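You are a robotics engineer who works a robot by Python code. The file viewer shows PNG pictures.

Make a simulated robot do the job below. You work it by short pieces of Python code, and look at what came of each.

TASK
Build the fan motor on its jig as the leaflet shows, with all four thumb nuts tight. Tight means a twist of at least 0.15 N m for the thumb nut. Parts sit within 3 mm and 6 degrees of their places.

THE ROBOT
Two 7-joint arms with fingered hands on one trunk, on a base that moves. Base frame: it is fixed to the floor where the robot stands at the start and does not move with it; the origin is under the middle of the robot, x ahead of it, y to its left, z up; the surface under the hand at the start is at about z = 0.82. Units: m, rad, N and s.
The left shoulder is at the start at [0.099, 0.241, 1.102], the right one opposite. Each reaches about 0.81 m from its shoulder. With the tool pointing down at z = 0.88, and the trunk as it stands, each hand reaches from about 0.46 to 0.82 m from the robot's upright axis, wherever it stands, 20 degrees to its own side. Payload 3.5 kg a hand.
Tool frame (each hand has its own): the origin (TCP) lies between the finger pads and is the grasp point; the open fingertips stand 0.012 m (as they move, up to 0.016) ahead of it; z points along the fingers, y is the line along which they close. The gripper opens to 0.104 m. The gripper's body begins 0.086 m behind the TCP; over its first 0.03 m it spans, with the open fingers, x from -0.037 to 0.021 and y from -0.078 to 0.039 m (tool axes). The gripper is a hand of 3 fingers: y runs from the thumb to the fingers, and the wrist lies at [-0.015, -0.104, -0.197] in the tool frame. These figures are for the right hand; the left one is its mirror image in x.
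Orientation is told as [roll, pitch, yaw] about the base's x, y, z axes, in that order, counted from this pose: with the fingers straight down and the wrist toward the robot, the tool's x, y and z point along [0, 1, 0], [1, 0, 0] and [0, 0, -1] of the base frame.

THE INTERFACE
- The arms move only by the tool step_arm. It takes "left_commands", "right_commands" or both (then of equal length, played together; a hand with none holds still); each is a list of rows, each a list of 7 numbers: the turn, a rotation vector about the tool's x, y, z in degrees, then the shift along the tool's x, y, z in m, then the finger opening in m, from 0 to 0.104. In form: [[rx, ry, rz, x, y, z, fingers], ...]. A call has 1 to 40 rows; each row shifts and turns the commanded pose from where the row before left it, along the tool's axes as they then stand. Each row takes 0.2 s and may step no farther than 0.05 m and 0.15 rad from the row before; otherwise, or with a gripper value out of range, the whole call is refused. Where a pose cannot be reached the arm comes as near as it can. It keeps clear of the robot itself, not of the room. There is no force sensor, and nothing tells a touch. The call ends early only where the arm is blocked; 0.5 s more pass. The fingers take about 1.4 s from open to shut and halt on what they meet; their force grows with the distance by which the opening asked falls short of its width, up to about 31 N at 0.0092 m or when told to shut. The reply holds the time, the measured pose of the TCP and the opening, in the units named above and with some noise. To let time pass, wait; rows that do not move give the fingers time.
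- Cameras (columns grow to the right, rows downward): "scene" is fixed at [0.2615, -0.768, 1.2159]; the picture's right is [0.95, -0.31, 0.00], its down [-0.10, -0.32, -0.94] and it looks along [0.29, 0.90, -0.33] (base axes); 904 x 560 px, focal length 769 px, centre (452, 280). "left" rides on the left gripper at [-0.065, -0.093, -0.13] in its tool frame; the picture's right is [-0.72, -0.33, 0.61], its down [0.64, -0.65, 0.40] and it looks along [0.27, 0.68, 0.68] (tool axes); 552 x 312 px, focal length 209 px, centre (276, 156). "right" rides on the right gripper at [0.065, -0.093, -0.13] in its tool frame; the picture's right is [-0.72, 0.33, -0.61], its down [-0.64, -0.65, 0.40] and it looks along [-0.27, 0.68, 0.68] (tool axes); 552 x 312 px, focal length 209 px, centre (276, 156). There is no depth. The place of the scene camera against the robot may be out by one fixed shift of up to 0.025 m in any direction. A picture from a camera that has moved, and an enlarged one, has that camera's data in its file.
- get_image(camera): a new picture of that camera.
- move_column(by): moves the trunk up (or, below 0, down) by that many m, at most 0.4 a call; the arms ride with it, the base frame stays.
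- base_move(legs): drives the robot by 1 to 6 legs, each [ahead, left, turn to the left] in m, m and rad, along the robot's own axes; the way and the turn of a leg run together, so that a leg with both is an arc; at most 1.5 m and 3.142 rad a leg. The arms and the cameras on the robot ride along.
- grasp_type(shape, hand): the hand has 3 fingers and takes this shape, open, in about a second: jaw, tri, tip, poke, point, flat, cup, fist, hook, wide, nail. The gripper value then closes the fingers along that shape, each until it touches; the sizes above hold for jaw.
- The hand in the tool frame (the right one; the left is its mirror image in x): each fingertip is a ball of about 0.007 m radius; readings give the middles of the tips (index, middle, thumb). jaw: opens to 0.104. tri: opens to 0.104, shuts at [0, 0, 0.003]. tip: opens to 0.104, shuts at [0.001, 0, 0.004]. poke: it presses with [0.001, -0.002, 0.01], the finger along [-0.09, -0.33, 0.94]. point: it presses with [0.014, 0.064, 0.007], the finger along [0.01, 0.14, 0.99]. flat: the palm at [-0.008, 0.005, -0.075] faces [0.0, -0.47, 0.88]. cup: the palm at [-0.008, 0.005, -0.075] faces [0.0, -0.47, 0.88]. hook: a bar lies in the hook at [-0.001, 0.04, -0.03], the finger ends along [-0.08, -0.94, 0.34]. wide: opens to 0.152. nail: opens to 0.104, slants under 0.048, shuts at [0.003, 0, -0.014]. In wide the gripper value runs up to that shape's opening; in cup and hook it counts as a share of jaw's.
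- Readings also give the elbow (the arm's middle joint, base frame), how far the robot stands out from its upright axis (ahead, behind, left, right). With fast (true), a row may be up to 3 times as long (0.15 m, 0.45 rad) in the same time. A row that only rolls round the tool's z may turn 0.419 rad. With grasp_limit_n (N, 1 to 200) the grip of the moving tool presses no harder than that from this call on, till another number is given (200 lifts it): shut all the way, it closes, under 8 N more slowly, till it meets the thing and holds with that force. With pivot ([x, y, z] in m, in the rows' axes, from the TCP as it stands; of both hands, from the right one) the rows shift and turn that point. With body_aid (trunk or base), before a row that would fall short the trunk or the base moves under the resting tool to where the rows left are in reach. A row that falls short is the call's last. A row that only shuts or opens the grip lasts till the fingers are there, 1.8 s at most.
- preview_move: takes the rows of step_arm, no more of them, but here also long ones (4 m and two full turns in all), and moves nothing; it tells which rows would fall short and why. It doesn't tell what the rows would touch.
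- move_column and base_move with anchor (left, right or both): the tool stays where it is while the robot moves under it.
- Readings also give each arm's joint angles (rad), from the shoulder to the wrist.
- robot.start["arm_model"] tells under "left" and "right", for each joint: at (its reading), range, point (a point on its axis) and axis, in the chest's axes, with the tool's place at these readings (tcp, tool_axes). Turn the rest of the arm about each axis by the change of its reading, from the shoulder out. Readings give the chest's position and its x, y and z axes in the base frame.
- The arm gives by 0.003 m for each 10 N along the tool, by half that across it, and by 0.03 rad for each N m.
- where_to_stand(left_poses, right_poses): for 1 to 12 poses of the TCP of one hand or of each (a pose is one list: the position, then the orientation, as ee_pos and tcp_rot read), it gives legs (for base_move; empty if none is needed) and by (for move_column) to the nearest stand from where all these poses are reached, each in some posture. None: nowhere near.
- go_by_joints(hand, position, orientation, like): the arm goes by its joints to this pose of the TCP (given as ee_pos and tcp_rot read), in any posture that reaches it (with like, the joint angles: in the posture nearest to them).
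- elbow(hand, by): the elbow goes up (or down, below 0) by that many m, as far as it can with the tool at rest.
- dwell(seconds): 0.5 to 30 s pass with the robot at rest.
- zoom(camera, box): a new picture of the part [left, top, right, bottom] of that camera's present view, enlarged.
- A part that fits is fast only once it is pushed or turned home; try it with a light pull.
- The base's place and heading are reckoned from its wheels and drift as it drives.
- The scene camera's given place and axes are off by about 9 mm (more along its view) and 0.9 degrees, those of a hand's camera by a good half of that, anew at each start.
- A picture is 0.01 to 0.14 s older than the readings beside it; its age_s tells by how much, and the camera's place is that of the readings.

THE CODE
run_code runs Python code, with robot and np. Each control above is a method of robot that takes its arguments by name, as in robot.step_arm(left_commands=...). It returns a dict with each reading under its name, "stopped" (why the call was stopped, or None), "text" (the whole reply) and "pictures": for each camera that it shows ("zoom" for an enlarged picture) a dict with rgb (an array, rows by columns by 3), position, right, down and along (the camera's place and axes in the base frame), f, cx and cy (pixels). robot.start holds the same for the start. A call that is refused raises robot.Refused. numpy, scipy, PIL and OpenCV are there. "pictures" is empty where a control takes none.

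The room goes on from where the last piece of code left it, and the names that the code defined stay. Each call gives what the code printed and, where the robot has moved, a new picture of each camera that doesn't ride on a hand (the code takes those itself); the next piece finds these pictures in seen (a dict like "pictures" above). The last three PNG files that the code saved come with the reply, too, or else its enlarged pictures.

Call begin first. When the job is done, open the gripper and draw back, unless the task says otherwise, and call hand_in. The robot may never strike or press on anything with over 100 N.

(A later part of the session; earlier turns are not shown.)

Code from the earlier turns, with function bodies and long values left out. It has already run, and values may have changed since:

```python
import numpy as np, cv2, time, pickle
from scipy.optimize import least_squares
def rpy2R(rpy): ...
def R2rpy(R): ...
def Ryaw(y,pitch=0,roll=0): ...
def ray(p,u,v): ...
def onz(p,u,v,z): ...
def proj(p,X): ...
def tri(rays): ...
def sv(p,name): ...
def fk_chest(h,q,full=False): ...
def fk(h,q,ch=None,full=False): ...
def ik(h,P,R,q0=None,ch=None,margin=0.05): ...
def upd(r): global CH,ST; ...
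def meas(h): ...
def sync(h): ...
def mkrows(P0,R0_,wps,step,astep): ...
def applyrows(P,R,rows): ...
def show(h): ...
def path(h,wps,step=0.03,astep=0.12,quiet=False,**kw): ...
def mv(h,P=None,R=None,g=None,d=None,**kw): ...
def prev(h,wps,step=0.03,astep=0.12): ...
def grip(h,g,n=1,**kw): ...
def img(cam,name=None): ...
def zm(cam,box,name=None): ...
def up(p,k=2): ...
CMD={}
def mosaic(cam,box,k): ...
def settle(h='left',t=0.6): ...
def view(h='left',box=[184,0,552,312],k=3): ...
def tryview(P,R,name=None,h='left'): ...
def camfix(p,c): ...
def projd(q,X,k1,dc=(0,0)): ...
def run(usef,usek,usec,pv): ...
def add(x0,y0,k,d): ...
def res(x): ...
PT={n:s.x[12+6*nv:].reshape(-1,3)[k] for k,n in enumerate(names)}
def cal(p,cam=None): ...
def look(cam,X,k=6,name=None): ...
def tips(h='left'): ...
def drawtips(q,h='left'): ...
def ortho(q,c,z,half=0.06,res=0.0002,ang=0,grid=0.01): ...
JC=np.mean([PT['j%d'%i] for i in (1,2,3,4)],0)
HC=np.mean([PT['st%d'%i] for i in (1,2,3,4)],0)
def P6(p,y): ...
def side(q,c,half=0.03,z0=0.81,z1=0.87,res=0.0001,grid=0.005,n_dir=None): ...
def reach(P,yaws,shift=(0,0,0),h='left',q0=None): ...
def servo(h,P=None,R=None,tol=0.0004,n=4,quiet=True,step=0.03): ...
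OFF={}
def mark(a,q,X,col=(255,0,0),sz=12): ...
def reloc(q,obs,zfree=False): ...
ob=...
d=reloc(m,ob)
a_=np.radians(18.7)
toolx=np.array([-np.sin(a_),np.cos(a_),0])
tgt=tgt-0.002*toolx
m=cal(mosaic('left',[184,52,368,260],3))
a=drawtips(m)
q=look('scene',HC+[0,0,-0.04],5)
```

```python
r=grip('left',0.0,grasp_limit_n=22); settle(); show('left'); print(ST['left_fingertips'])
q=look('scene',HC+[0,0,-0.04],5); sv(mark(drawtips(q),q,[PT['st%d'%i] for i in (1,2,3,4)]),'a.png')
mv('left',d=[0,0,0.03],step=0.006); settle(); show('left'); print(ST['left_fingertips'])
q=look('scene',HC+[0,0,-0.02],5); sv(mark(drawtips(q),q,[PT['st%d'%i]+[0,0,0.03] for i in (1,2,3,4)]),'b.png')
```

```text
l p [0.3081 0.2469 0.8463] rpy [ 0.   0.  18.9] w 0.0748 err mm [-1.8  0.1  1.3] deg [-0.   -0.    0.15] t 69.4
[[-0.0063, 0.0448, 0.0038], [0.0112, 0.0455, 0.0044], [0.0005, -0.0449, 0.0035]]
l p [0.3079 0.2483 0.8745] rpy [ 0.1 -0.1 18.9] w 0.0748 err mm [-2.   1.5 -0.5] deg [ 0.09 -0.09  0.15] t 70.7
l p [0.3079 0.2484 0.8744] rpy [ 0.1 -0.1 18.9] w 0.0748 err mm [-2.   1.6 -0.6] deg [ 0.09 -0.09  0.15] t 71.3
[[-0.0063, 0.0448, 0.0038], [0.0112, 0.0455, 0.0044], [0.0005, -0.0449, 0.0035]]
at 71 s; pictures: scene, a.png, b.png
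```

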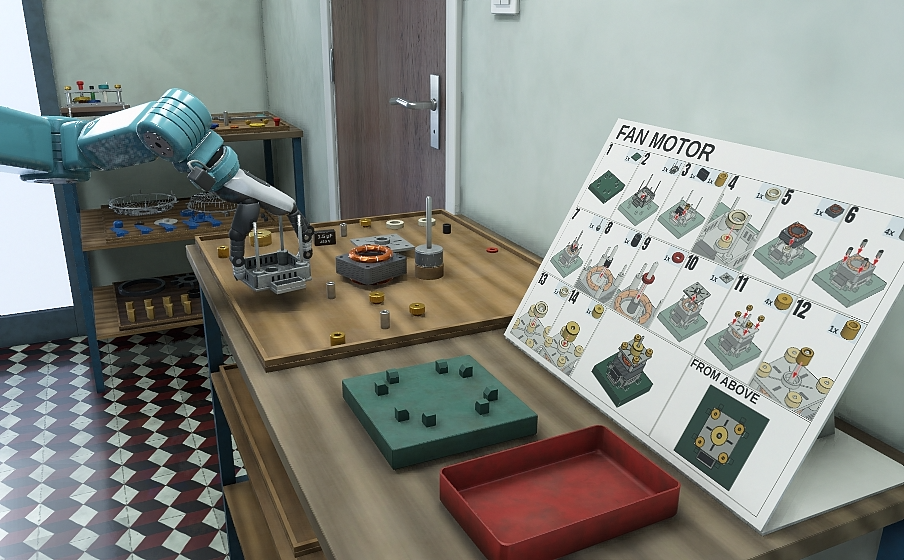

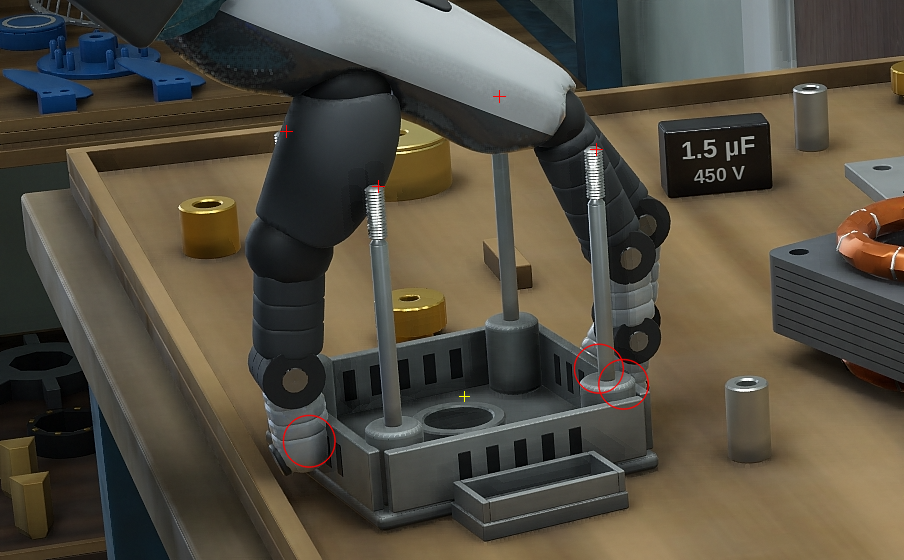

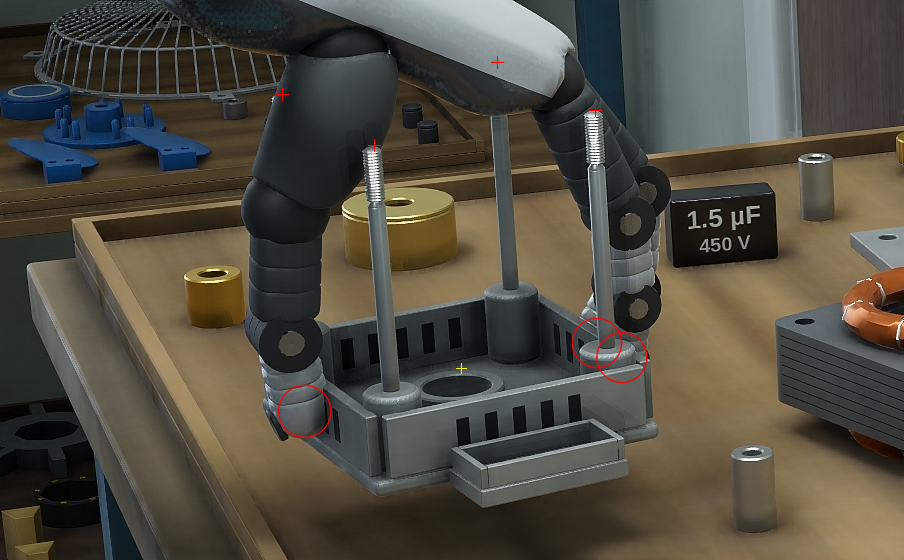

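```python
mv('left',d=[0,0,0.04],step=0.015)
prev('left',[((0.38,0.05,0.915),-30),((*JC[:2],0.915),-82)])
path('left',[(np.array([0.38,0.05,0.915]),Ryaw(-30),0.0),(np.r_[JC[:2]+d[:2]+[-0.002,0],0.915],Ryaw(-82),0.0)],step=0.02,astep=0.08)
mv('left',d=[0,0,-0.03],step=0.01); settle(); show('left'); print(ST['left_joint angles'])
m=cal(mosaic('left',[184,52,552,312],3)); sv(m,'a.png')
q=look('scene',JC+[0,0,0.04],3); sv(q,'b.png')
```

```text
l p [0.3084 0.2472 0.9146] rpy [ 0.  -0.1 18.9] w 0.0763 err mm [-1.5  0.4 -0.4] deg [ 0.04 -0.11  0.15] t 72.4
16 every row is in reach
left fingertips at the last pose, as now bent (base frame): [[0.436, -0.16, 0.912], [0.453, -0.159, 0.912], [0.431, -0.069, 0.913]]
l p [ 0.4345 -0.1173  0.9173] rpy [  0.2  -0.2 -82.1] w 0.0759 err mm [-1.5  0.4  2.3] deg [-0.2  -0.26 -0.1 ] t 77.6
l p [ 0.436  -0.1181  0.8859] rpy [  0.2  -0.2 -82. ] w 0.0759 err mm [ 0.  -0.4  0.9] deg [-0.2  -0.26 -0.05] t 78.6
l p [ 0.4358 -0.118   0.8862] rpy [ -0.1  -0.1 -82. ] w 0.0759 err mm [-0.2 -0.3  1.2] deg [-0.07  0.11 -0.05] t 79.2
[1.429, 0.08, -0.92, 1.096, 1.316, -1.372, -0.621]
at 79 s; pictures: scene, a.png, b.png
```

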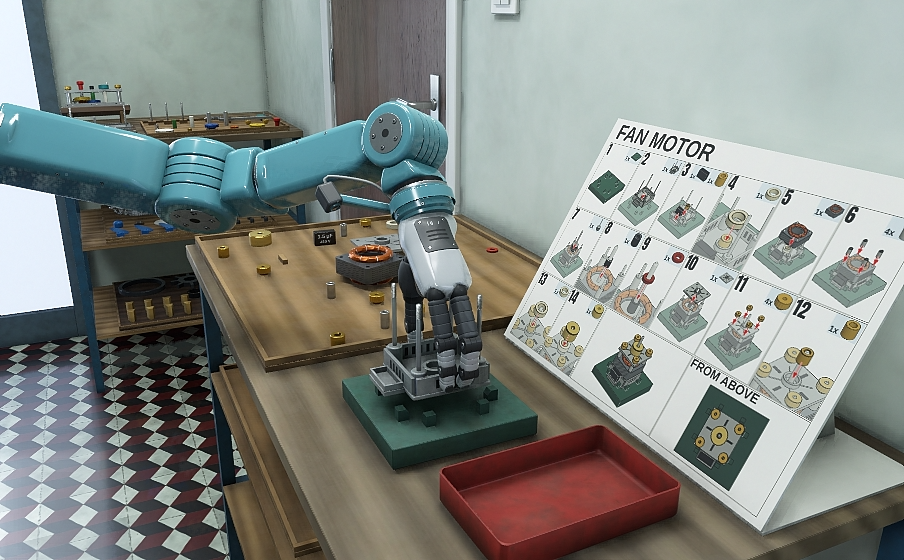

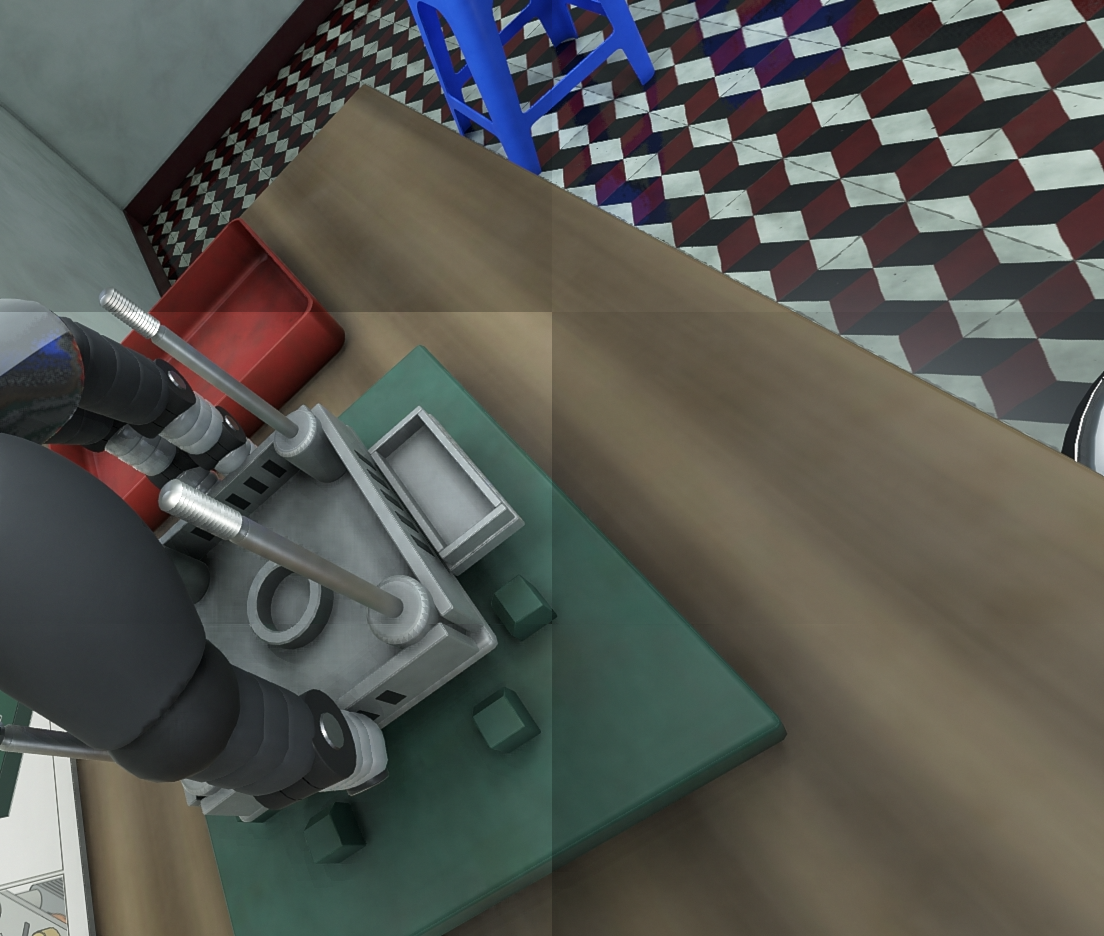

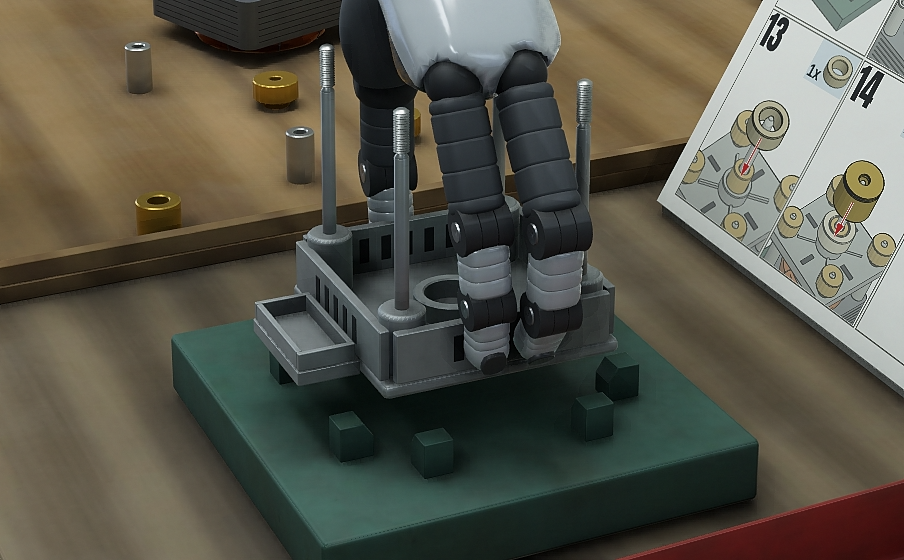

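```python
def shifted(q,d):
    q=dict(q); q['position']=q['position']-d; return q
def T2(*obs):
    X,e=tri([ray(q,u+.5,v+.5) for q,u,v in obs]); return X,round(max(e)*2000,2)
dj=reloc(m,dict(j4=(423,346),j1=(786,729)))
mw=shifted(m,dj)
aj=np.radians(7.9); JX=np.array([np.cos(aj),np.sin(aj),0]); JY=np.array([-np.sin(aj),np.cos(aj),0])
def injig(X): d=np.array(X)-JC; return np.round(np.array([d@JX,d@JY,d[2]])*1000,1)
for n,(a,b) in dict(tipA=((172,492),(327,46)),tipB=((105,294),(401,109)),baseA=((398,607),(330,233)),baseB=((292,432),(402,308)),pk1=((419,406),(298,357)),pk2=((507,506),(255,303))).items():
    X,e=T2((mw,*a),(q,*b)); print(n,injig(X),e)
print(injig(onz(q,584.5,81.5,0.9585)))
sv(np.hstack([ortho(mw,JC,0.8413,0.08,0.0002,7.9),ortho(q,JC,0.8413,0.08,0.0002,7.9)]),'a.png')
```

```text
reloc mm [ 0.35 -1.08  0.  ] res [-2.   2.   1.1 -1.1]
tipA [-31.5  28.7 117.1] 0.37
tipB [-31.2 -33.2 117.5] 0.19
baseA [-31.9  28.7  50.8] 0.51
baseB [-31.5 -33.5  51.2] 0.23
pk1 [-62.2 -23.   35.9] 0.54
pk2 [-62.5  17.5  36.2] 0.12
[ 30.4 -33.7 117.1]
at 79 s; pictures: a.png
```

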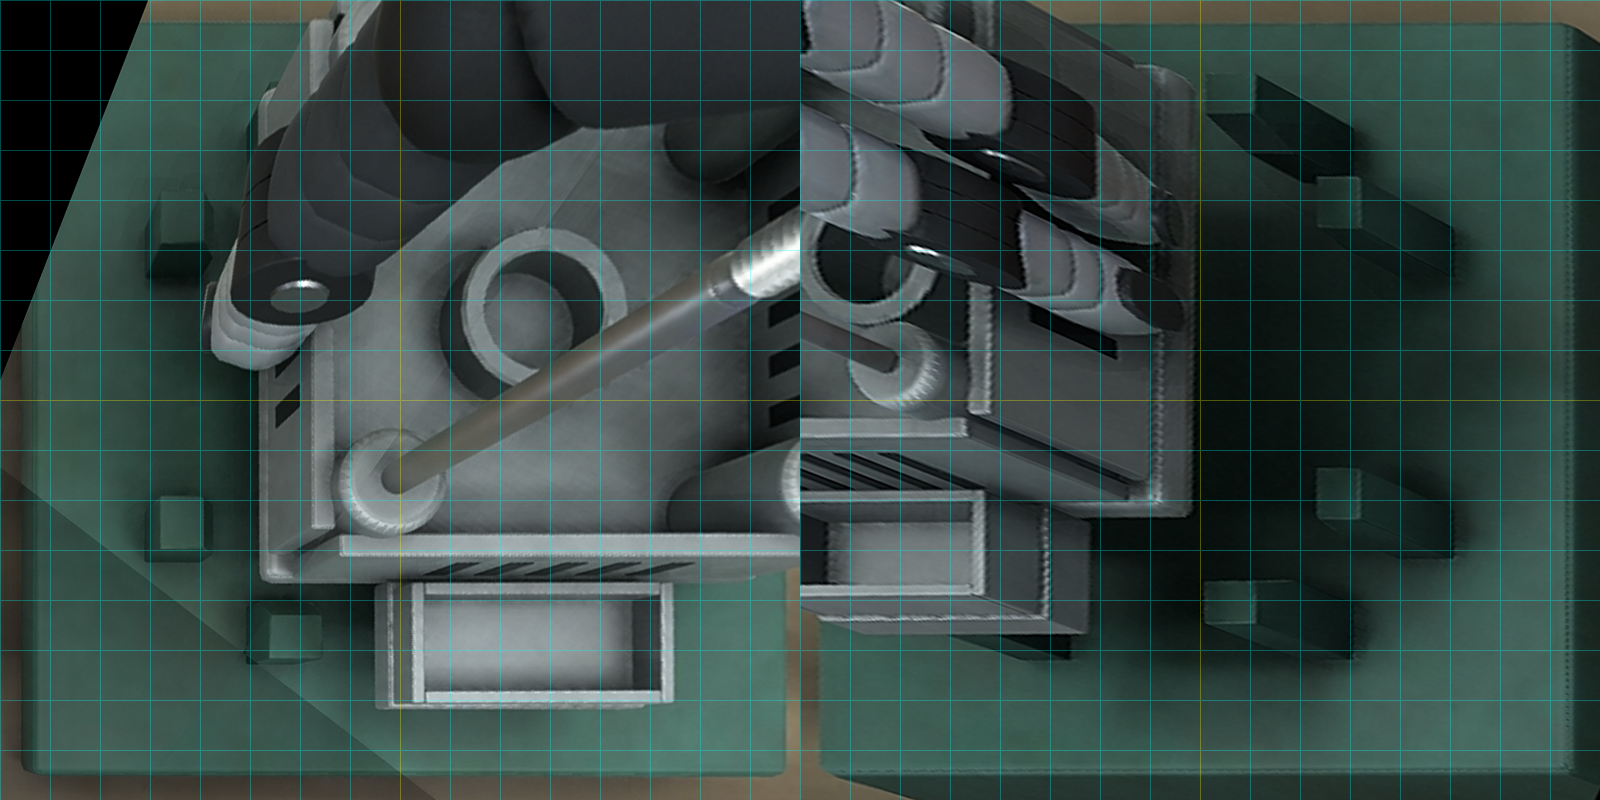

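```python
P1=meas('left')[0]+0.001*JX+0.0024*JY
servo('left',P1-[0,0,0.012])
zs=P1[2]-0.0252
for dz in (0.003,0.003,0.003,0.003,0.002):
    mv('left',d=[0,0,-dz],step=0.0015,quiet=True); settle(t=0.5); p=meas('left')[0]; print(np.round((p-P1)*1000,1),np.round((CMD['left'][0]-P1)*1000,1),np.round(np.degrees(ST['left_tcp_rot']),1),ST['left_grip_width'])
q=look('scene',JC+[0,0,0.04],4); sv(q,'b.png')
m=cal(mosaic('left',[184,104,552,312],3)); sv(m,'a.png')
```

```text
l at [ 0.4373 -0.116   0.8732] rpy [ -0.1  -0.1 -82. ] res [ 0.8 -0.5 -1. ] cmd-off [ 1.6 -0.5 -1. ] w 0.075 n 3
[  0.5  -1.3 -15.8] [  1.6  -0.5 -16. ] [ -0.1  -0.1 -82. ] 0.075
[ -0.6   0.3 -18.7] [  1.6  -0.5 -19. ] [ -0.1  -0.1 -82. ] 0.075
[  0.   -1.  -22.9] [  1.6  -0.5 -22. ] [ -0.1  -0.1 -82. ] 0.075
[ -1.4  -0.1 -24.3] [  1.6  -0.5 -25. ] [ -0.1  -0.1 -82. ] 0.075
[ -1.4  -0.2 -24.6] [  1.6  -0.5 -27. ] [ -0.1  -0.2 -82. ] 0.075
at 90 s; pictures: scene, b.png, a.png
```

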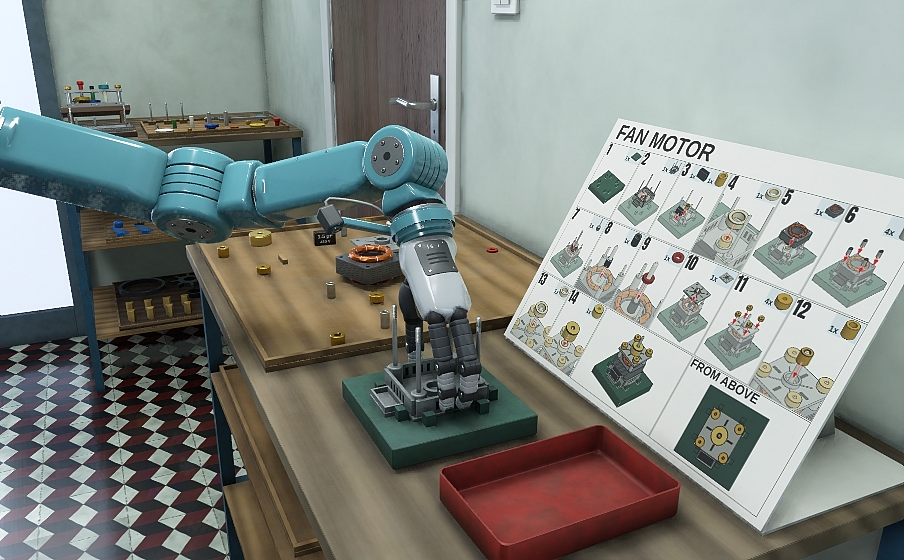

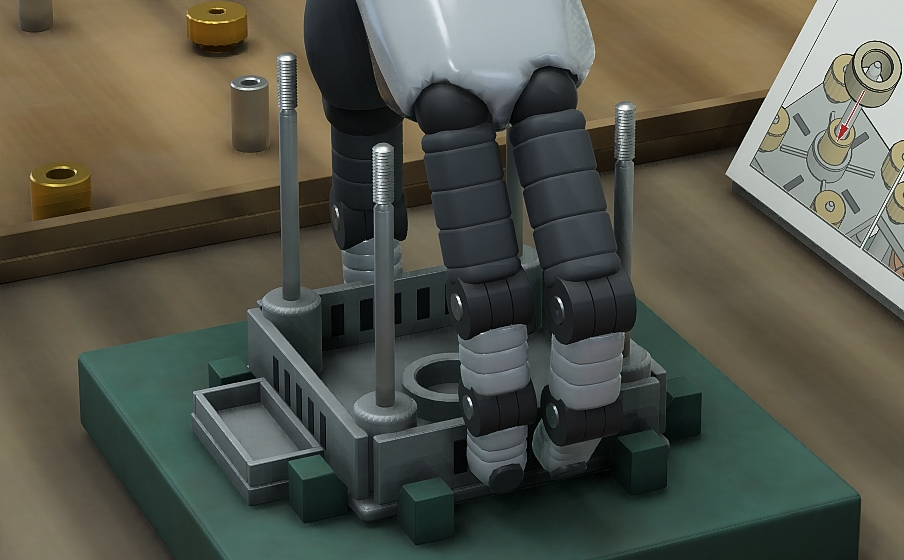

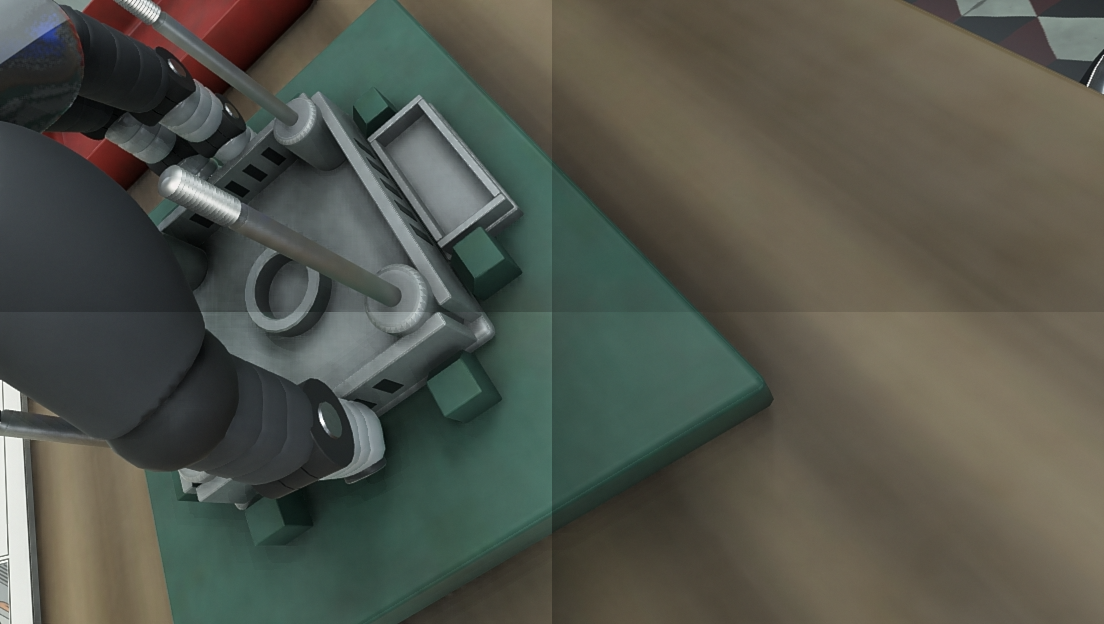

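```python
mv('left',d=[-0.0015,0,0.001],quiet=True)
grip('left',0.098); show('left')
mv('left',d=[0,0,0.03],step=0.006); mv('left',d=[0,0,0.08],step=0.015)
mv('left',(0.44,-0.05,0.99),Ryaw(-30)); settle()
m=cal(mosaic('left',[184,104,552,312],3)); sv(m,'a.png')
q=look('scene',JC+[0,0,0.045],4); sv(q,'b.png')
```

```text
l p [ 0.4334 -0.1159  0.8613] rpy [ -0.2  -0.1 -82. ] w 0.0964 err mm [-3.2  0.1  1.1] deg [-0.09  0.22 -0.05] t 91.8
l p [ 0.4353 -0.1153  0.8931] rpy [ -0.1  -0.1 -82. ] w 0.096 err mm [-1.3  0.7  2.9] deg [-0.07  0.11 -0.05] t 93.2
l p [ 0.435  -0.1154  0.9707] rpy [ -0.2  -0.1 -82. ] w 0.096 err mm [-1.6  0.6  0.5] deg [-0.09  0.22 -0.05] t 94.8
l p [ 0.4391 -0.0506  0.9895] rpy [  0.2  -0.3 -30. ] w 0.096 err mm [-0.9 -0.6 -0.5] deg [ 0.01 -0.33 -0.02] t 96.9
at 97 s; pictures: scene, a.png, b.png
```

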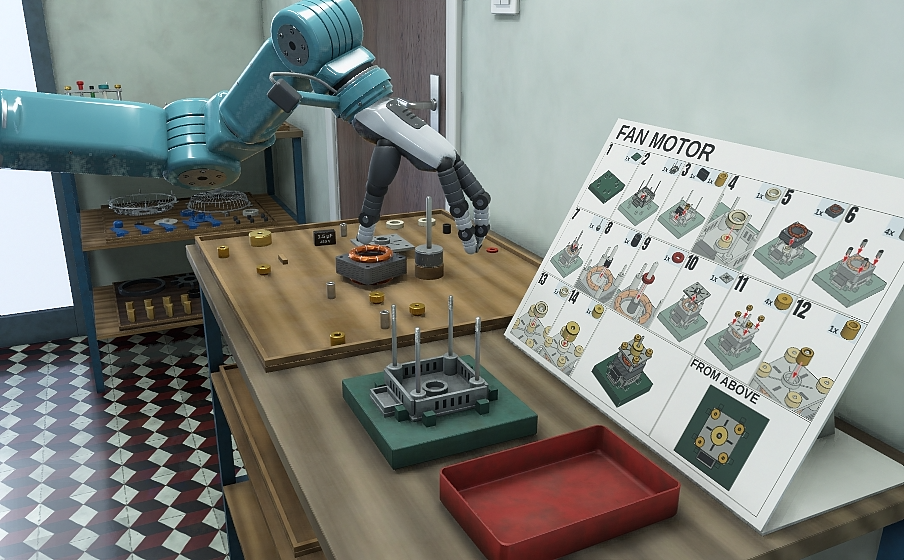

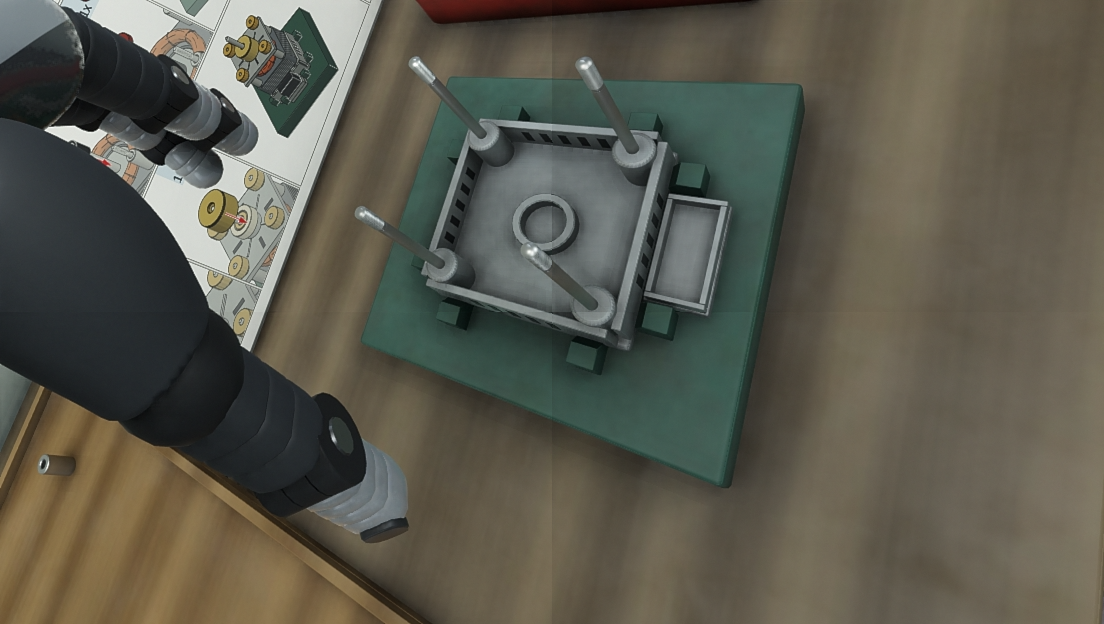

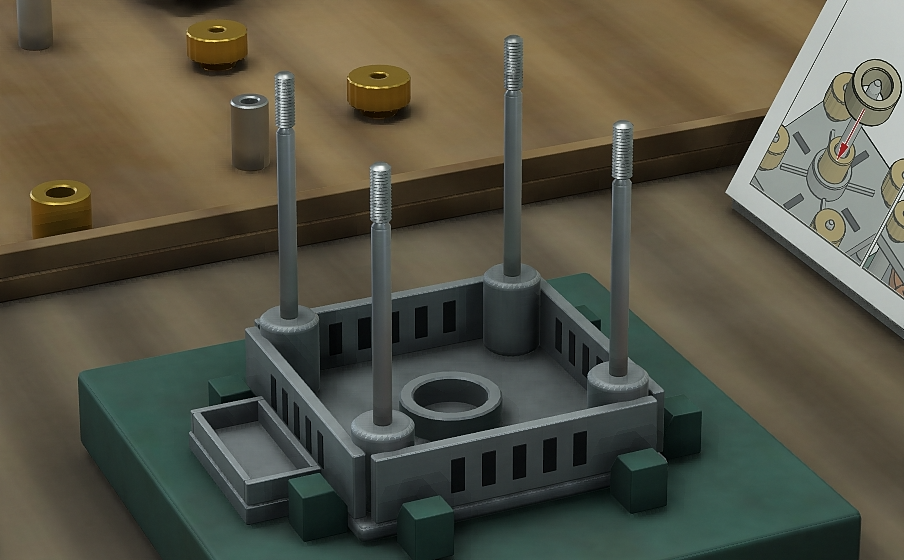

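```python
HV=[m,q]
Pref=meas('left')[0]; C0=CMD['left'][0].copy()
qa=look('scene',tips()[2],6); 
def gray(q): return cv2.cvtColor(np.asarray(q['rgb']).astype(np.uint8),cv2.COLOR_RGB2GRAY).astype(np.float32)
def track(qa,qb,u,v,h=30,s=60):
    A=gray(qa)[v-h:v+h,u-h:u+h]; B=gray(qb)[max(v-h-s,0):v+h+s,max(u-h-s,0):u+h+s]
    r=cv2.matchTemplate(B,A,cv2.TM_CCOEFF_NORMED); _,mx,_,(x,y)=cv2.minMaxLoc(r)
    def sub(a,b,c): return 0.5*(a-c)/(a-2*b+c)
    dx=sub(r[y,x-1],r[y,x],r[y,x+1]) if 0<x<r.shape[1]-1 else 0; dy=sub(r[y-1,x],r[y,x],r[y+1,x]) if 0<y<r.shape[0]-1 else 0
    return np.array([x+dx+max(u-h-s,0)+h-u,y+dy+max(v-h-s,0)+h-v]),mx
T0=tips()[2].copy(); u,v=proj(qa,T0+[0,0,0.012]).astype(int); sc=((T0-qa['position'])@qa['along'])/qa['f']*1000
def rep():
    qb=look('scene',T0,6); dd,mx=track(qa,qb,u,v)
    dp=(meas('left')[0]-Pref)*1000
    print('cmd',np.round((CMD['left'][0]-C0)*1000,1),'meas',np.round(dp,1),'| pred',np.round([dp@qa['right'],dp@qa['down']],2),'seen',np.round(dd*sc,2),'ch',ST['chest position'],ST['left_joint angles'])
for dd_ in [(0,0,0)]*2+[(0.0005,0,0)]*6+[(-0.0005,0,0)]*6+[(0,0,-0.001)]*6:
    mv('left',d=dd_,quiet=True); rep()
```

```text
cmd [0. 0. 0.] meas [0. 0. 0.] | pred [0. 0.] seen [ 0.02 -0.01] ch [-0.0767, -0.0795, 1.1039] [1.557, 0.293, -0.944, 1.592, 0.953, -1.567, 0.522]
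cmd [0. 0. 0.] meas [0. 0. 0.] | pred [0. 0.] seen [0.01 0.  ] ch [-0.0767, -0.0795, 1.1039] [1.557, 0.293, -0.944, 1.592, 0.953, -1.567, 0.522]
cmd [0.5 0.  0. ] meas [-0.2  1.9  2. ] | pred [-0.74 -2.48] seen [-0.05 -0.47] ch [-0.0767, -0.0794, 1.1039] [1.559, 0.293, -0.941, 1.592, 0.955, -1.569, 0.52]
cmd [1. 0. 0.] meas [-0.1  2.1  2. ] | pred [-0.7  -2.55] seen [ 0.13 -1.23] ch [-0.0767, -0.0795, 1.1039] [1.559, 0.293, -0.941, 1.59, 0.955, -1.569, 0.52]
cmd [1.5 0.  0. ] meas [-0.1  2.1  2. ] | pred [-0.7  -2.55] seen [ 0.16 -1.26] ch [-0.0767, -0.0795, 1.1039] [1.559, 0.293, -0.941, 1.59, 0.955, -1.569, 0.52]
cmd [2. 0. 0.] meas [2.4 0.5 2. ] | pred [ 2.16 -2.27] seen [ 0.76 -1.27] ch [-0.0767, -0.0794, 1.1039] [1.559, 0.293, -0.941, 1.585, 0.955, -1.567, 0.515]
cmd [2.5 0.  0. ] meas [2.4 0.5 2.2] | pred [ 2.16 -2.46] seen [ 1.3  -1.54] ch [-0.0768, -0.0795, 1.1039] [1.559, 0.293, -0.941, 1.585, 0.955, -1.567, 0.515]
cmd [3. 0. 0.] meas [2.2 1.4 1.4] | pred [ 1.7  -1.98] seen [ 1.85 -1.33] ch [-0.0767, -0.0795, 1.1039] [1.559, 0.293, -0.942, 1.581, 0.953, -1.564, 0.513]
cmd [2.5 0.  0. ] meas [ 2.5 -0.1  0.4] | pred [ 2.42 -0.58] seen [ 2.26 -0.45] ch [-0.0767, -0.0795, 1.1039] [1.559, 0.29, -0.942, 1.581, 0.953, -1.564, 0.515]
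cmd [2. 0. 0.] meas [ 2.5 -0.1  0.4] | pred [ 2.42 -0.58] seen [ 2.26 -0.32] ch [-0.0767, -0.0794, 1.1039] [1.559, 0.29, -0.942, 1.581, 0.953, -1.564, 0.515]
cmd [1.5 0.  0. ] meas [1.  0.1 0.4] | pred [ 0.93 -0.5 ] seen [ 1.79 -0.4 ] ch [-0.0768, -0.0794, 1.1039] [1.557, 0.291, -0.942, 1.587, 0.953, -1.566, 0.517]
cmd [1. 0. 0.] meas [0.7 0.9 1.1] | pred [ 0.41 -1.39] seen [ 1.15 -0.68] ch [-0.0767, -0.0795, 1.1039] [1.559, 0.291, -0.941, 1.585, 0.953, -1.567, 0.517]
cmd [0.5 0.  0. ] meas [-0.1  1.9  0.8] | pred [-0.65 -1.36] seen [ 0.59 -1.45] ch [-0.0768, -0.0795, 1.1039] [1.559, 0.293, -0.941, 1.592, 0.955, -1.569, 0.52]
cmd [0. 0. 0.] meas [0.  2.  0.6] | pred [-0.58 -1.21] seen [-0.04 -1.4 ] ch [-0.0767, -0.0795, 1.1039] [1.559, 0.293, -0.941, 1.592, 0.955, -1.569, 0.52]
cmd [ 0.  0. -1.] meas [ 0.7  0.5 -0.6] | pred [0.52 0.34] seen [ 0.04 -1.04] ch [-0.0767, -0.0795, 1.1039] [1.555, 0.295, -0.941, 1.592, 0.953, -1.569, 0.52]
cmd [ 0.  0. -2.] meas [ 0.6  0.5 -0.7] | pred [0.42 0.44] seen [ 0.04 -0.36] ch [-0.0768, -0.0795, 1.1039] [1.555, 0.295, -0.941, 1.592, 0.953, -1.567, 0.52]
cmd [ 0.  0. -3.] meas [-0.1  1.5 -0.6] | pred [-0.54  0.09] seen [ 0.1  -0.02] ch [-0.0767, -0.0795, 1.1039] [1.553, 0.295, -0.942, 1.593, 0.951, -1.567, 0.52]
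cmd [ 0.  0. -4.] meas [-0.1  1.3 -0.6] | pred [-0.48  0.15] seen [0.05 0.92] ch [-0.0767, -0.0795, 1.1039] [1.552, 0.295, -0.942, 1.593, 0.949, -1.566, 0.52]
cmd [ 0.  0. -5.] meas [ 0.8  0.4 -2.7] | pred [0.63 2.34] seen [0.27 2.6 ] ch [-0.0767, -0.0795, 1.1039] [1.548, 0.297, -0.944, 1.595, 0.948, -1.564, 0.52]
cmd [ 0.  0. -6.] meas [ 0.   1.  -4.7] | pred [-0.32  4.1 ] seen [0.34 4.13] ch [-0.0767, -0.0795, 1.1039] [1.546, 0.297, -0.944, 1.597, 0.946, -1.56, 0.522]
at 106 s; pictures: scene, 306_zoom.png, 308_zoom.png, 310_zoom.png
```

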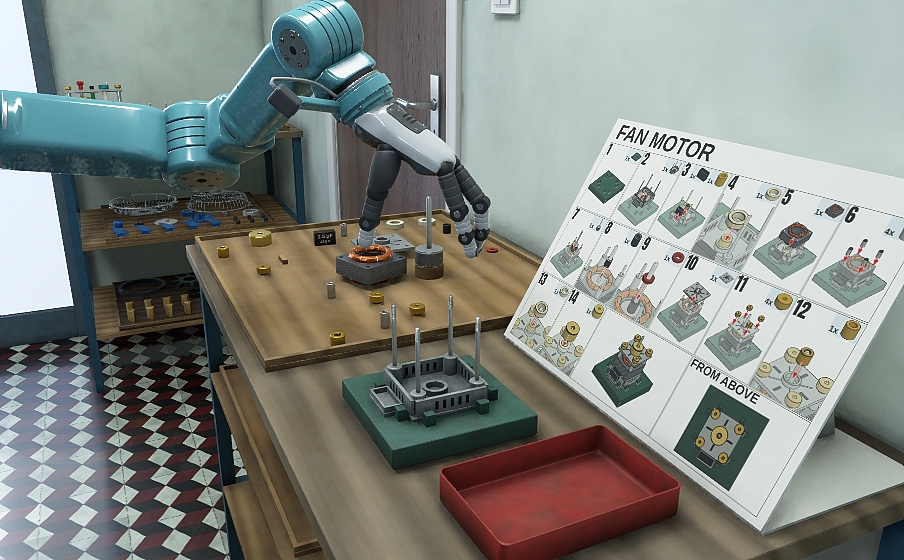

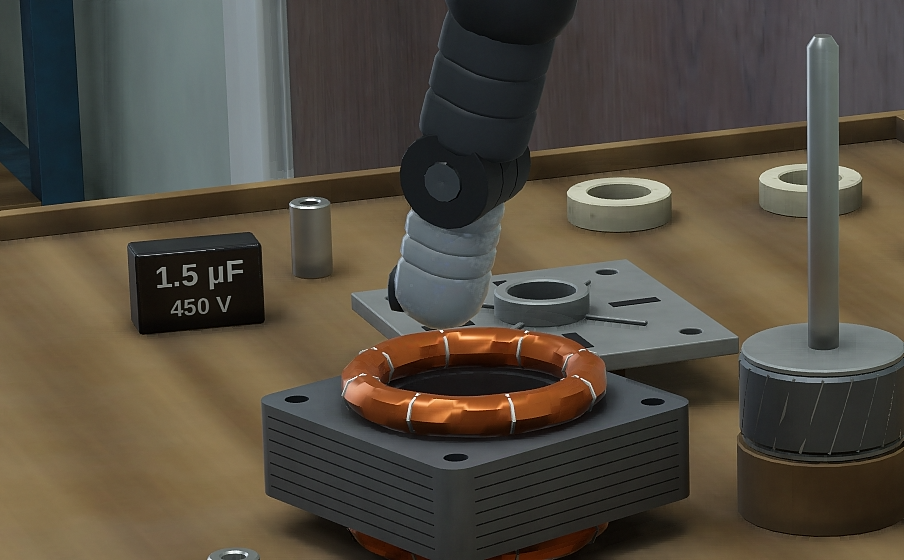

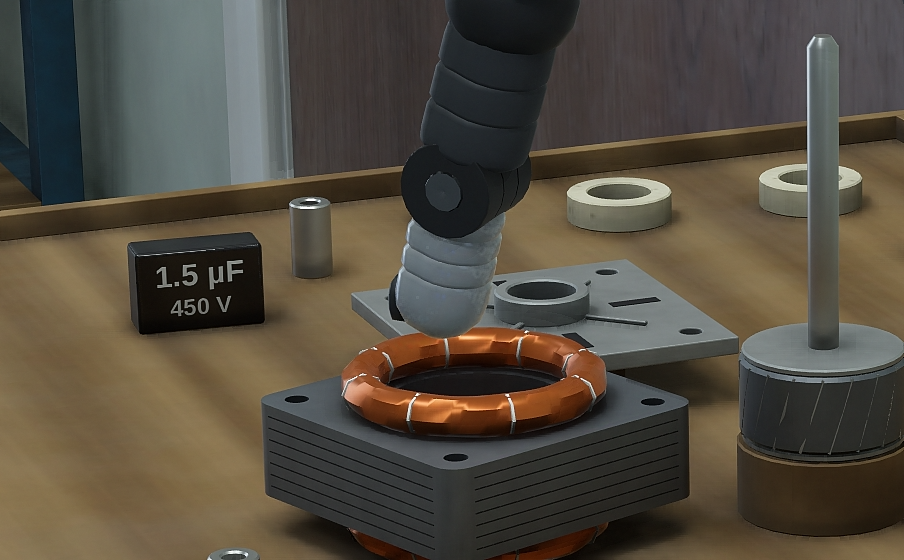

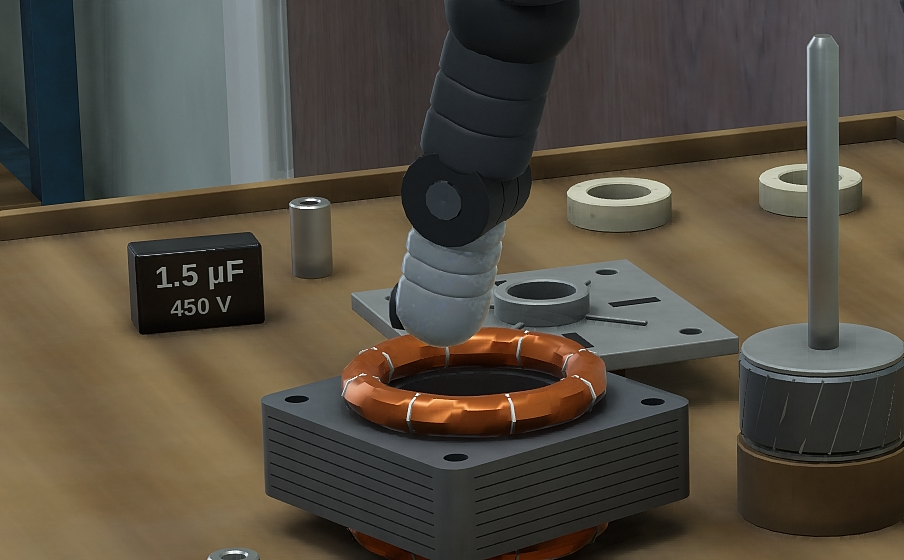

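```python
settle(t=0.8)
Pref=meas('left')[0]; C0=CMD['left'][0].copy()
T0=tips()[2].copy(); qa=look('scene',T0,6); u,v=proj(qa,T0+[0,0,0.012]).astype(int)
LA=zm('left',[300,120,392,172]); LA['cam']='left'; LA=cal(LA)
Xs=JC+0.031*JX+0.031*JY+[0,0,0.092]; u2,v2=proj(LA,Xs).astype(int); print(u2,v2,u,v); sv(LA,'a.png')
sc2=((Xs-LA['position'])@LA['along'])/LA['f']*1000
def rep():
    qb=look('scene',T0,6); dd,mx=track(qa,qb,u,v)
    LB=zm('left',[300,120,392,172]); d2,mx2=track(LA,LB,int(u2),int(v2),h=20,s=50)
    # solve 3D shift
    def f(x): return np.r_[(proj(qa,T0+x)-proj(qa,T0)-dd)*sc,(proj(LA,Xs-x)-proj(LA,Xs)-d2)*sc2]
    s=least_squares(f,np.zeros(3))
    dp=(meas('left')[0]-Pref)*1000
    print('cmd',np.round((CMD['left'][0]-C0)*1000,1),'meas',np.round(dp,1),'seen',np.round(s.x*1000,2),round(float(np.abs(s.fun).max()),2))
for dd_ in [(0.0005,0,0)]*3+[(-0.0005,0,0)]*3+[(0,0.0005,0)]*3+[(0,-0.0005,0)]*3+[(0,0,-0.001)]*4+[(0,0,0.004)]:
    mv('left',d=dd_,quiet=True); settle(t=0.8); rep()
```

```text
13 332 449 213
Traceback (most recent call last):
  File "code32", line 17, in <module>
    mv('left',d=dd_,quiet=True); settle(t=0.8); rep()
                                                ~~~^^
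  File "code32", line 10, in rep
    LB=zm('left',[300,120,392,172]); d2,mx2=track(LA,LB,int(u2),int(v2),h=20,s=50)
                                            ~~~~~^^^^^^^^^^^^^^^^^^^^^^^^^^^^^^^^^
  File "code31", line 8, in track
    r=cv2.matchTemplate(B,A,cv2.TM_CCOEFF_NORMED); _,mx,_,(x,y)=cv2.minMaxLoc(r)
cv2.error: OpenCV(4.12.0) /io/opencv/modules/imgproc/src/templmatch.cpp:587: error: (-215:Assertion failed) corr.rows <= img.rows + templ.rows - 1 && corr.cols <= img.cols + templ.cols - 1 in function 'crossCorr'
at 108 s; pictures: scene, a.png
```

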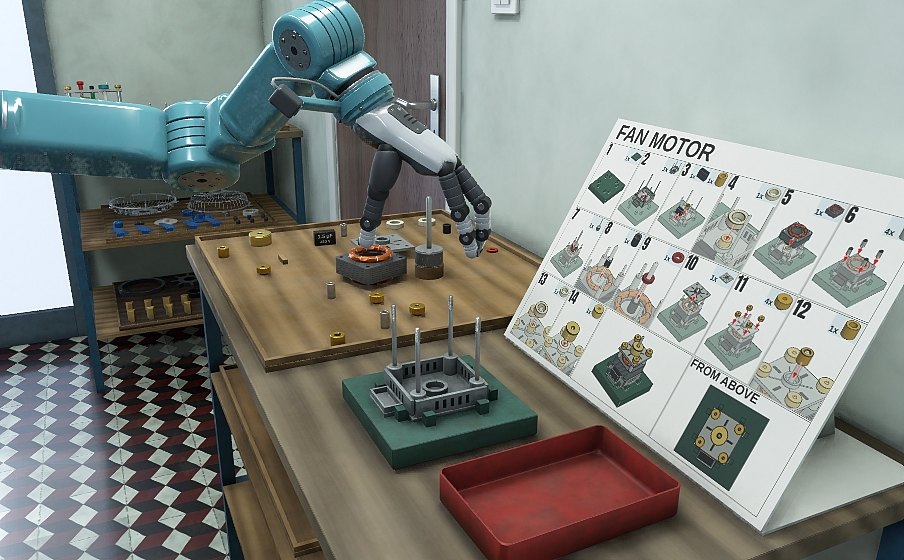

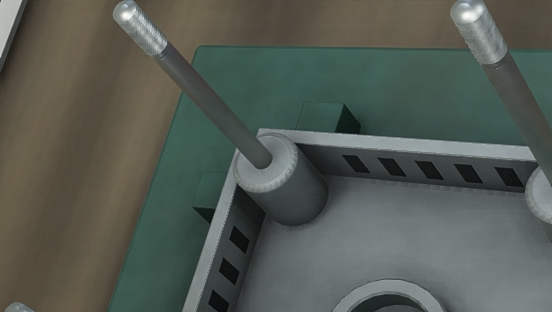

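```python
Pref=meas('left')[0]; C0=CMD['left'][0].copy()
T0=tips()[2].copy(); qa=look('scene',T0,6); u,v=proj(qa,T0+[0,0,0.012]).astype(int)
LA=zm('left',[300,120,392,172]); LA['cam']='left'; LA=cal(LA)
Xs=JC+0.031*JX-0.031*JY+[0,0,0.025]; u2,v2=proj(LA,Xs).astype(int); print(u2,v2,u,v); sv(LA,'a.png')
sc2=((Xs-LA['position'])@LA['along'])/LA['f']*1000
for dd_ in [(0.0005,0,0)]*3+[(-0.0005,0,0)]*3+[(0,0.0005,0)]*3+[(0,-0.0005,0)]*3+[(0,0,-0.001)]*4+[(0,0,0.004)]:
    mv('left',d=dd_,quiet=True); settle(t=0.8); rep()
```

```text
270 182 449 213
cmd [0.5 0.  0. ] meas [ 0.   0.1 -0.1] seen [ 0.    0.06 -0.03] 0.01
cmd [1. 0. 0.] meas [ 0.   0.1 -0.1] seen [ 0.    0.05 -0.03] 0.01
cmd [1.5 0.  0. ] meas [ 0.2  0.8 -1.3] seen [ 0.04  0.06 -1.05] 0.01
cmd [1. 0. 0.] meas [ 0.2  0.8 -1.3] seen [ 0.04  0.02 -1.03] 0.02
cmd [0.5 0.  0. ] meas [-0.3  0.  -1.6] seen [-0.52  0.01 -0.85] 0.01
cmd [0. 0. 0.] meas [-0.3  0.1 -1.6] seen [-0.56  0.02 -0.89] 0.01
cmd [0.  0.5 0. ] meas [-0.1  2.6 -0.8] seen [-0.18  1.02 -0.94] 0.01
cmd [0. 1. 0.] meas [-0.1  2.5 -0.8] seen [-0.25  0.99 -0.88] 0.02
cmd [0.  1.5 0. ] meas [-0.4  2.4  0. ] seen [-0.84  2.29 -0.93] 0.0
cmd [0. 1. 0.] meas [ 0.2  0.5 -1.1] seen [-0.25  0.91 -0.82] 0.0
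cmd [0.  0.5 0. ] meas [-1.1  0.7  0. ] seen [-0.27  0.89  0.27] 0.01
cmd [0. 0. 0.] meas [-1.1  0.7  0. ] seen [-0.28  0.92  0.25] 0.01
cmd [ 0.  0. -1.] meas [ 0.5  0.7 -0.9] seen [ 0.43  0.88 -1.17] 0.01
cmd [ 0.  0. -2.] meas [-0.4  0.6 -1.6] seen [ 0.1  -0.11 -1.06] 0.01
cmd [ 0.  0. -3.] meas [ 0.   0.6 -2.4] seen [ 0.1  -0.12 -2.51] 0.0
cmd [ 0.  0. -4.] meas [ 0.6 -0.5 -3.9] seen [ 0.14 -0.12 -3.57] 0.01
cmd [0. 0. 0.] meas [-1.   0.6  1. ] seen [-0.45 -0.1  -0.09] 0.01
at 129 s; pictures: scene, a.png
```

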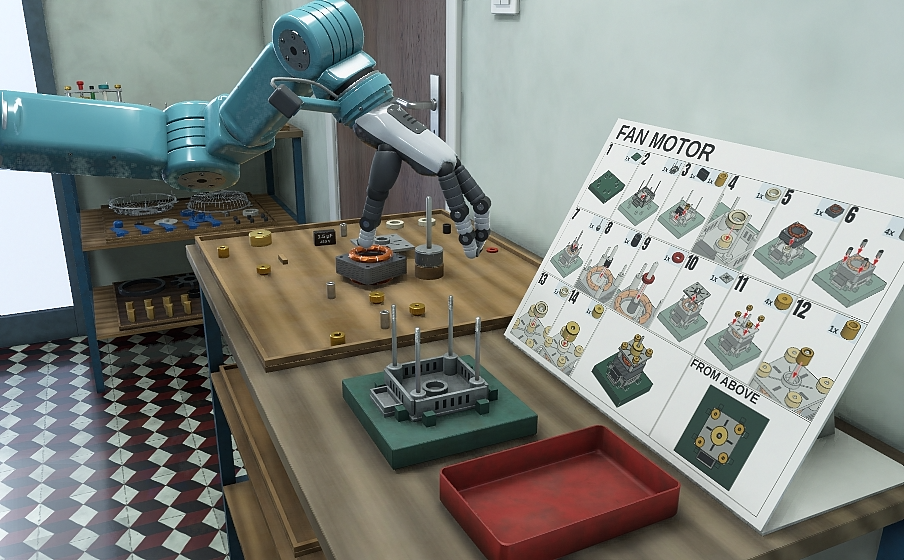

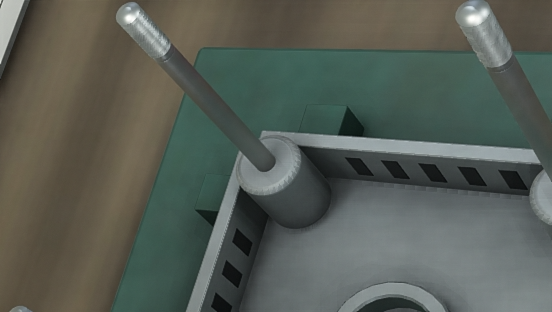

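```python
def base_to(x,y):
    bx,by,th=ST['robot x, y, heading']; dx,dy=x-bx,y-by
    r=upd(robot.base_move(legs=[[float(dx*np.cos(th)+dy*np.sin(th)),float(-dx*np.sin(th)+dy*np.cos(th)),0.0]]))
    print('base',r['stopped'],ST['robot x, y, heading']); settle()
    for h in CMD:
        p,R=meas(h); dth=ST['robot x, y, heading'][2]-th
        CMD[h]=(p,CMD[h][1])
mv('left',(0.32,0.2,1.02),Ryaw(-30))
base_to(-0.03,-0.02); show('left')
mv('left',(0.40,0.53,0.93),Ryaw(-15)); settle(); show('left')
m=cal(mosaic('left',[184,104,552,312],3)); a=m['rgb'].copy(); mark(a,m,[PT[n] for n in ['sp3','pC','pD','pB','pA','sC','sD','sB','nD','cap']]); sv(a,'a.png')
```

```text
l p [0.3203 0.1986 1.0178] rpy [  0.1  -0.1 -30.3] w 0.096 err mm [ 0.3 -1.4 -2.2] deg [ 0.04 -0.16 -0.25] t 131.1
base None [-0.0326, -0.0195, 0.005]
l p [0.4461 0.2582 1.0199] rpy [  0.1  -0.1 -30.2] w 0.096 err mm [0. 0. 0.] deg [ 0.07 -0.11 -0.19] t 133.4
l p [0.4005 0.5337 0.9293] rpy [  0.1   0.  -15.4] w 0.096 err mm [ 0.5  3.7 -0.7] deg [ 0.06 -0.02 -0.41] t 135.9
l p [0.4005 0.5334 0.9294] rpy [  0.3   0.1 -15.2] w 0.096 err mm [ 0.5  3.4 -0.6] deg [ 0.31  0.04 -0.18] t 136.5
at 136 s; pictures: scene, a.png
```

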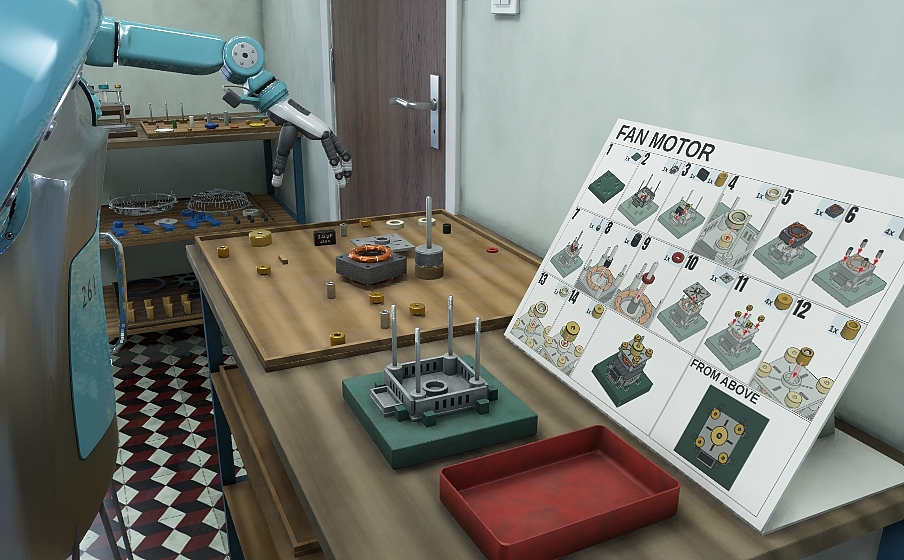

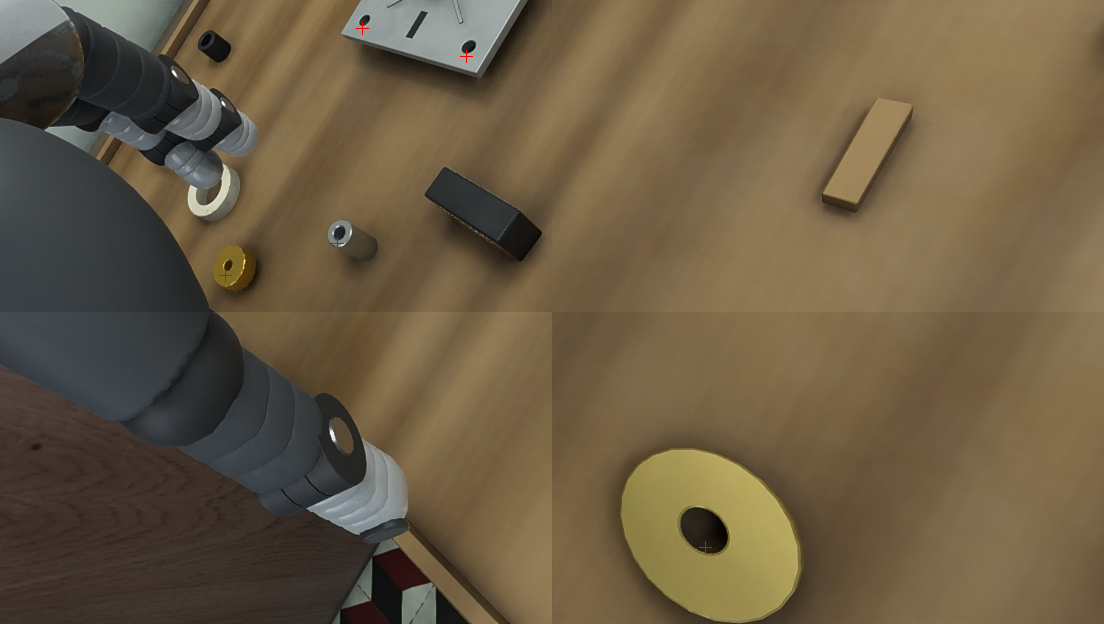

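```python
show('left'); print(ST['robot x, y, heading'])
D=reloc(m,dict(sp3=(340,234),pC=(469,47),pB=(364,21),nD=(228,265),cap=(704,530),blk=(208,41)))
mw=shifted(m,D)
q=look('scene',[0.412,0.49,0.84],6,'b.png')
cc=onz(mw,478,201,0.849); print(cc)
sv(np.hstack([ortho(mw,cc,0.849,0.03,0.0001,0,0.005),side(q,cc,0.03,0.81,0.87)]),'a.png')
```

```text
l p [0.4005 0.5334 0.9294] rpy [  0.3   0.1 -15.2] w 0.096 err mm [ 0.5  3.4 -0.6] deg [ 0.31  0.04 -0.18] t 136.5
[-0.0323, -0.0194, 0.005]
reloc mm [ 1.99 -3.49  0.  ] res [-0.7 -0.4 -1.2  0.6 -0.5 -0.4 -0.3  1.5  1.9 -1.1 -2.5  0.1]
[0.4105 0.4843 0.849 ]
at 136 s; pictures: b.png, a.png
```

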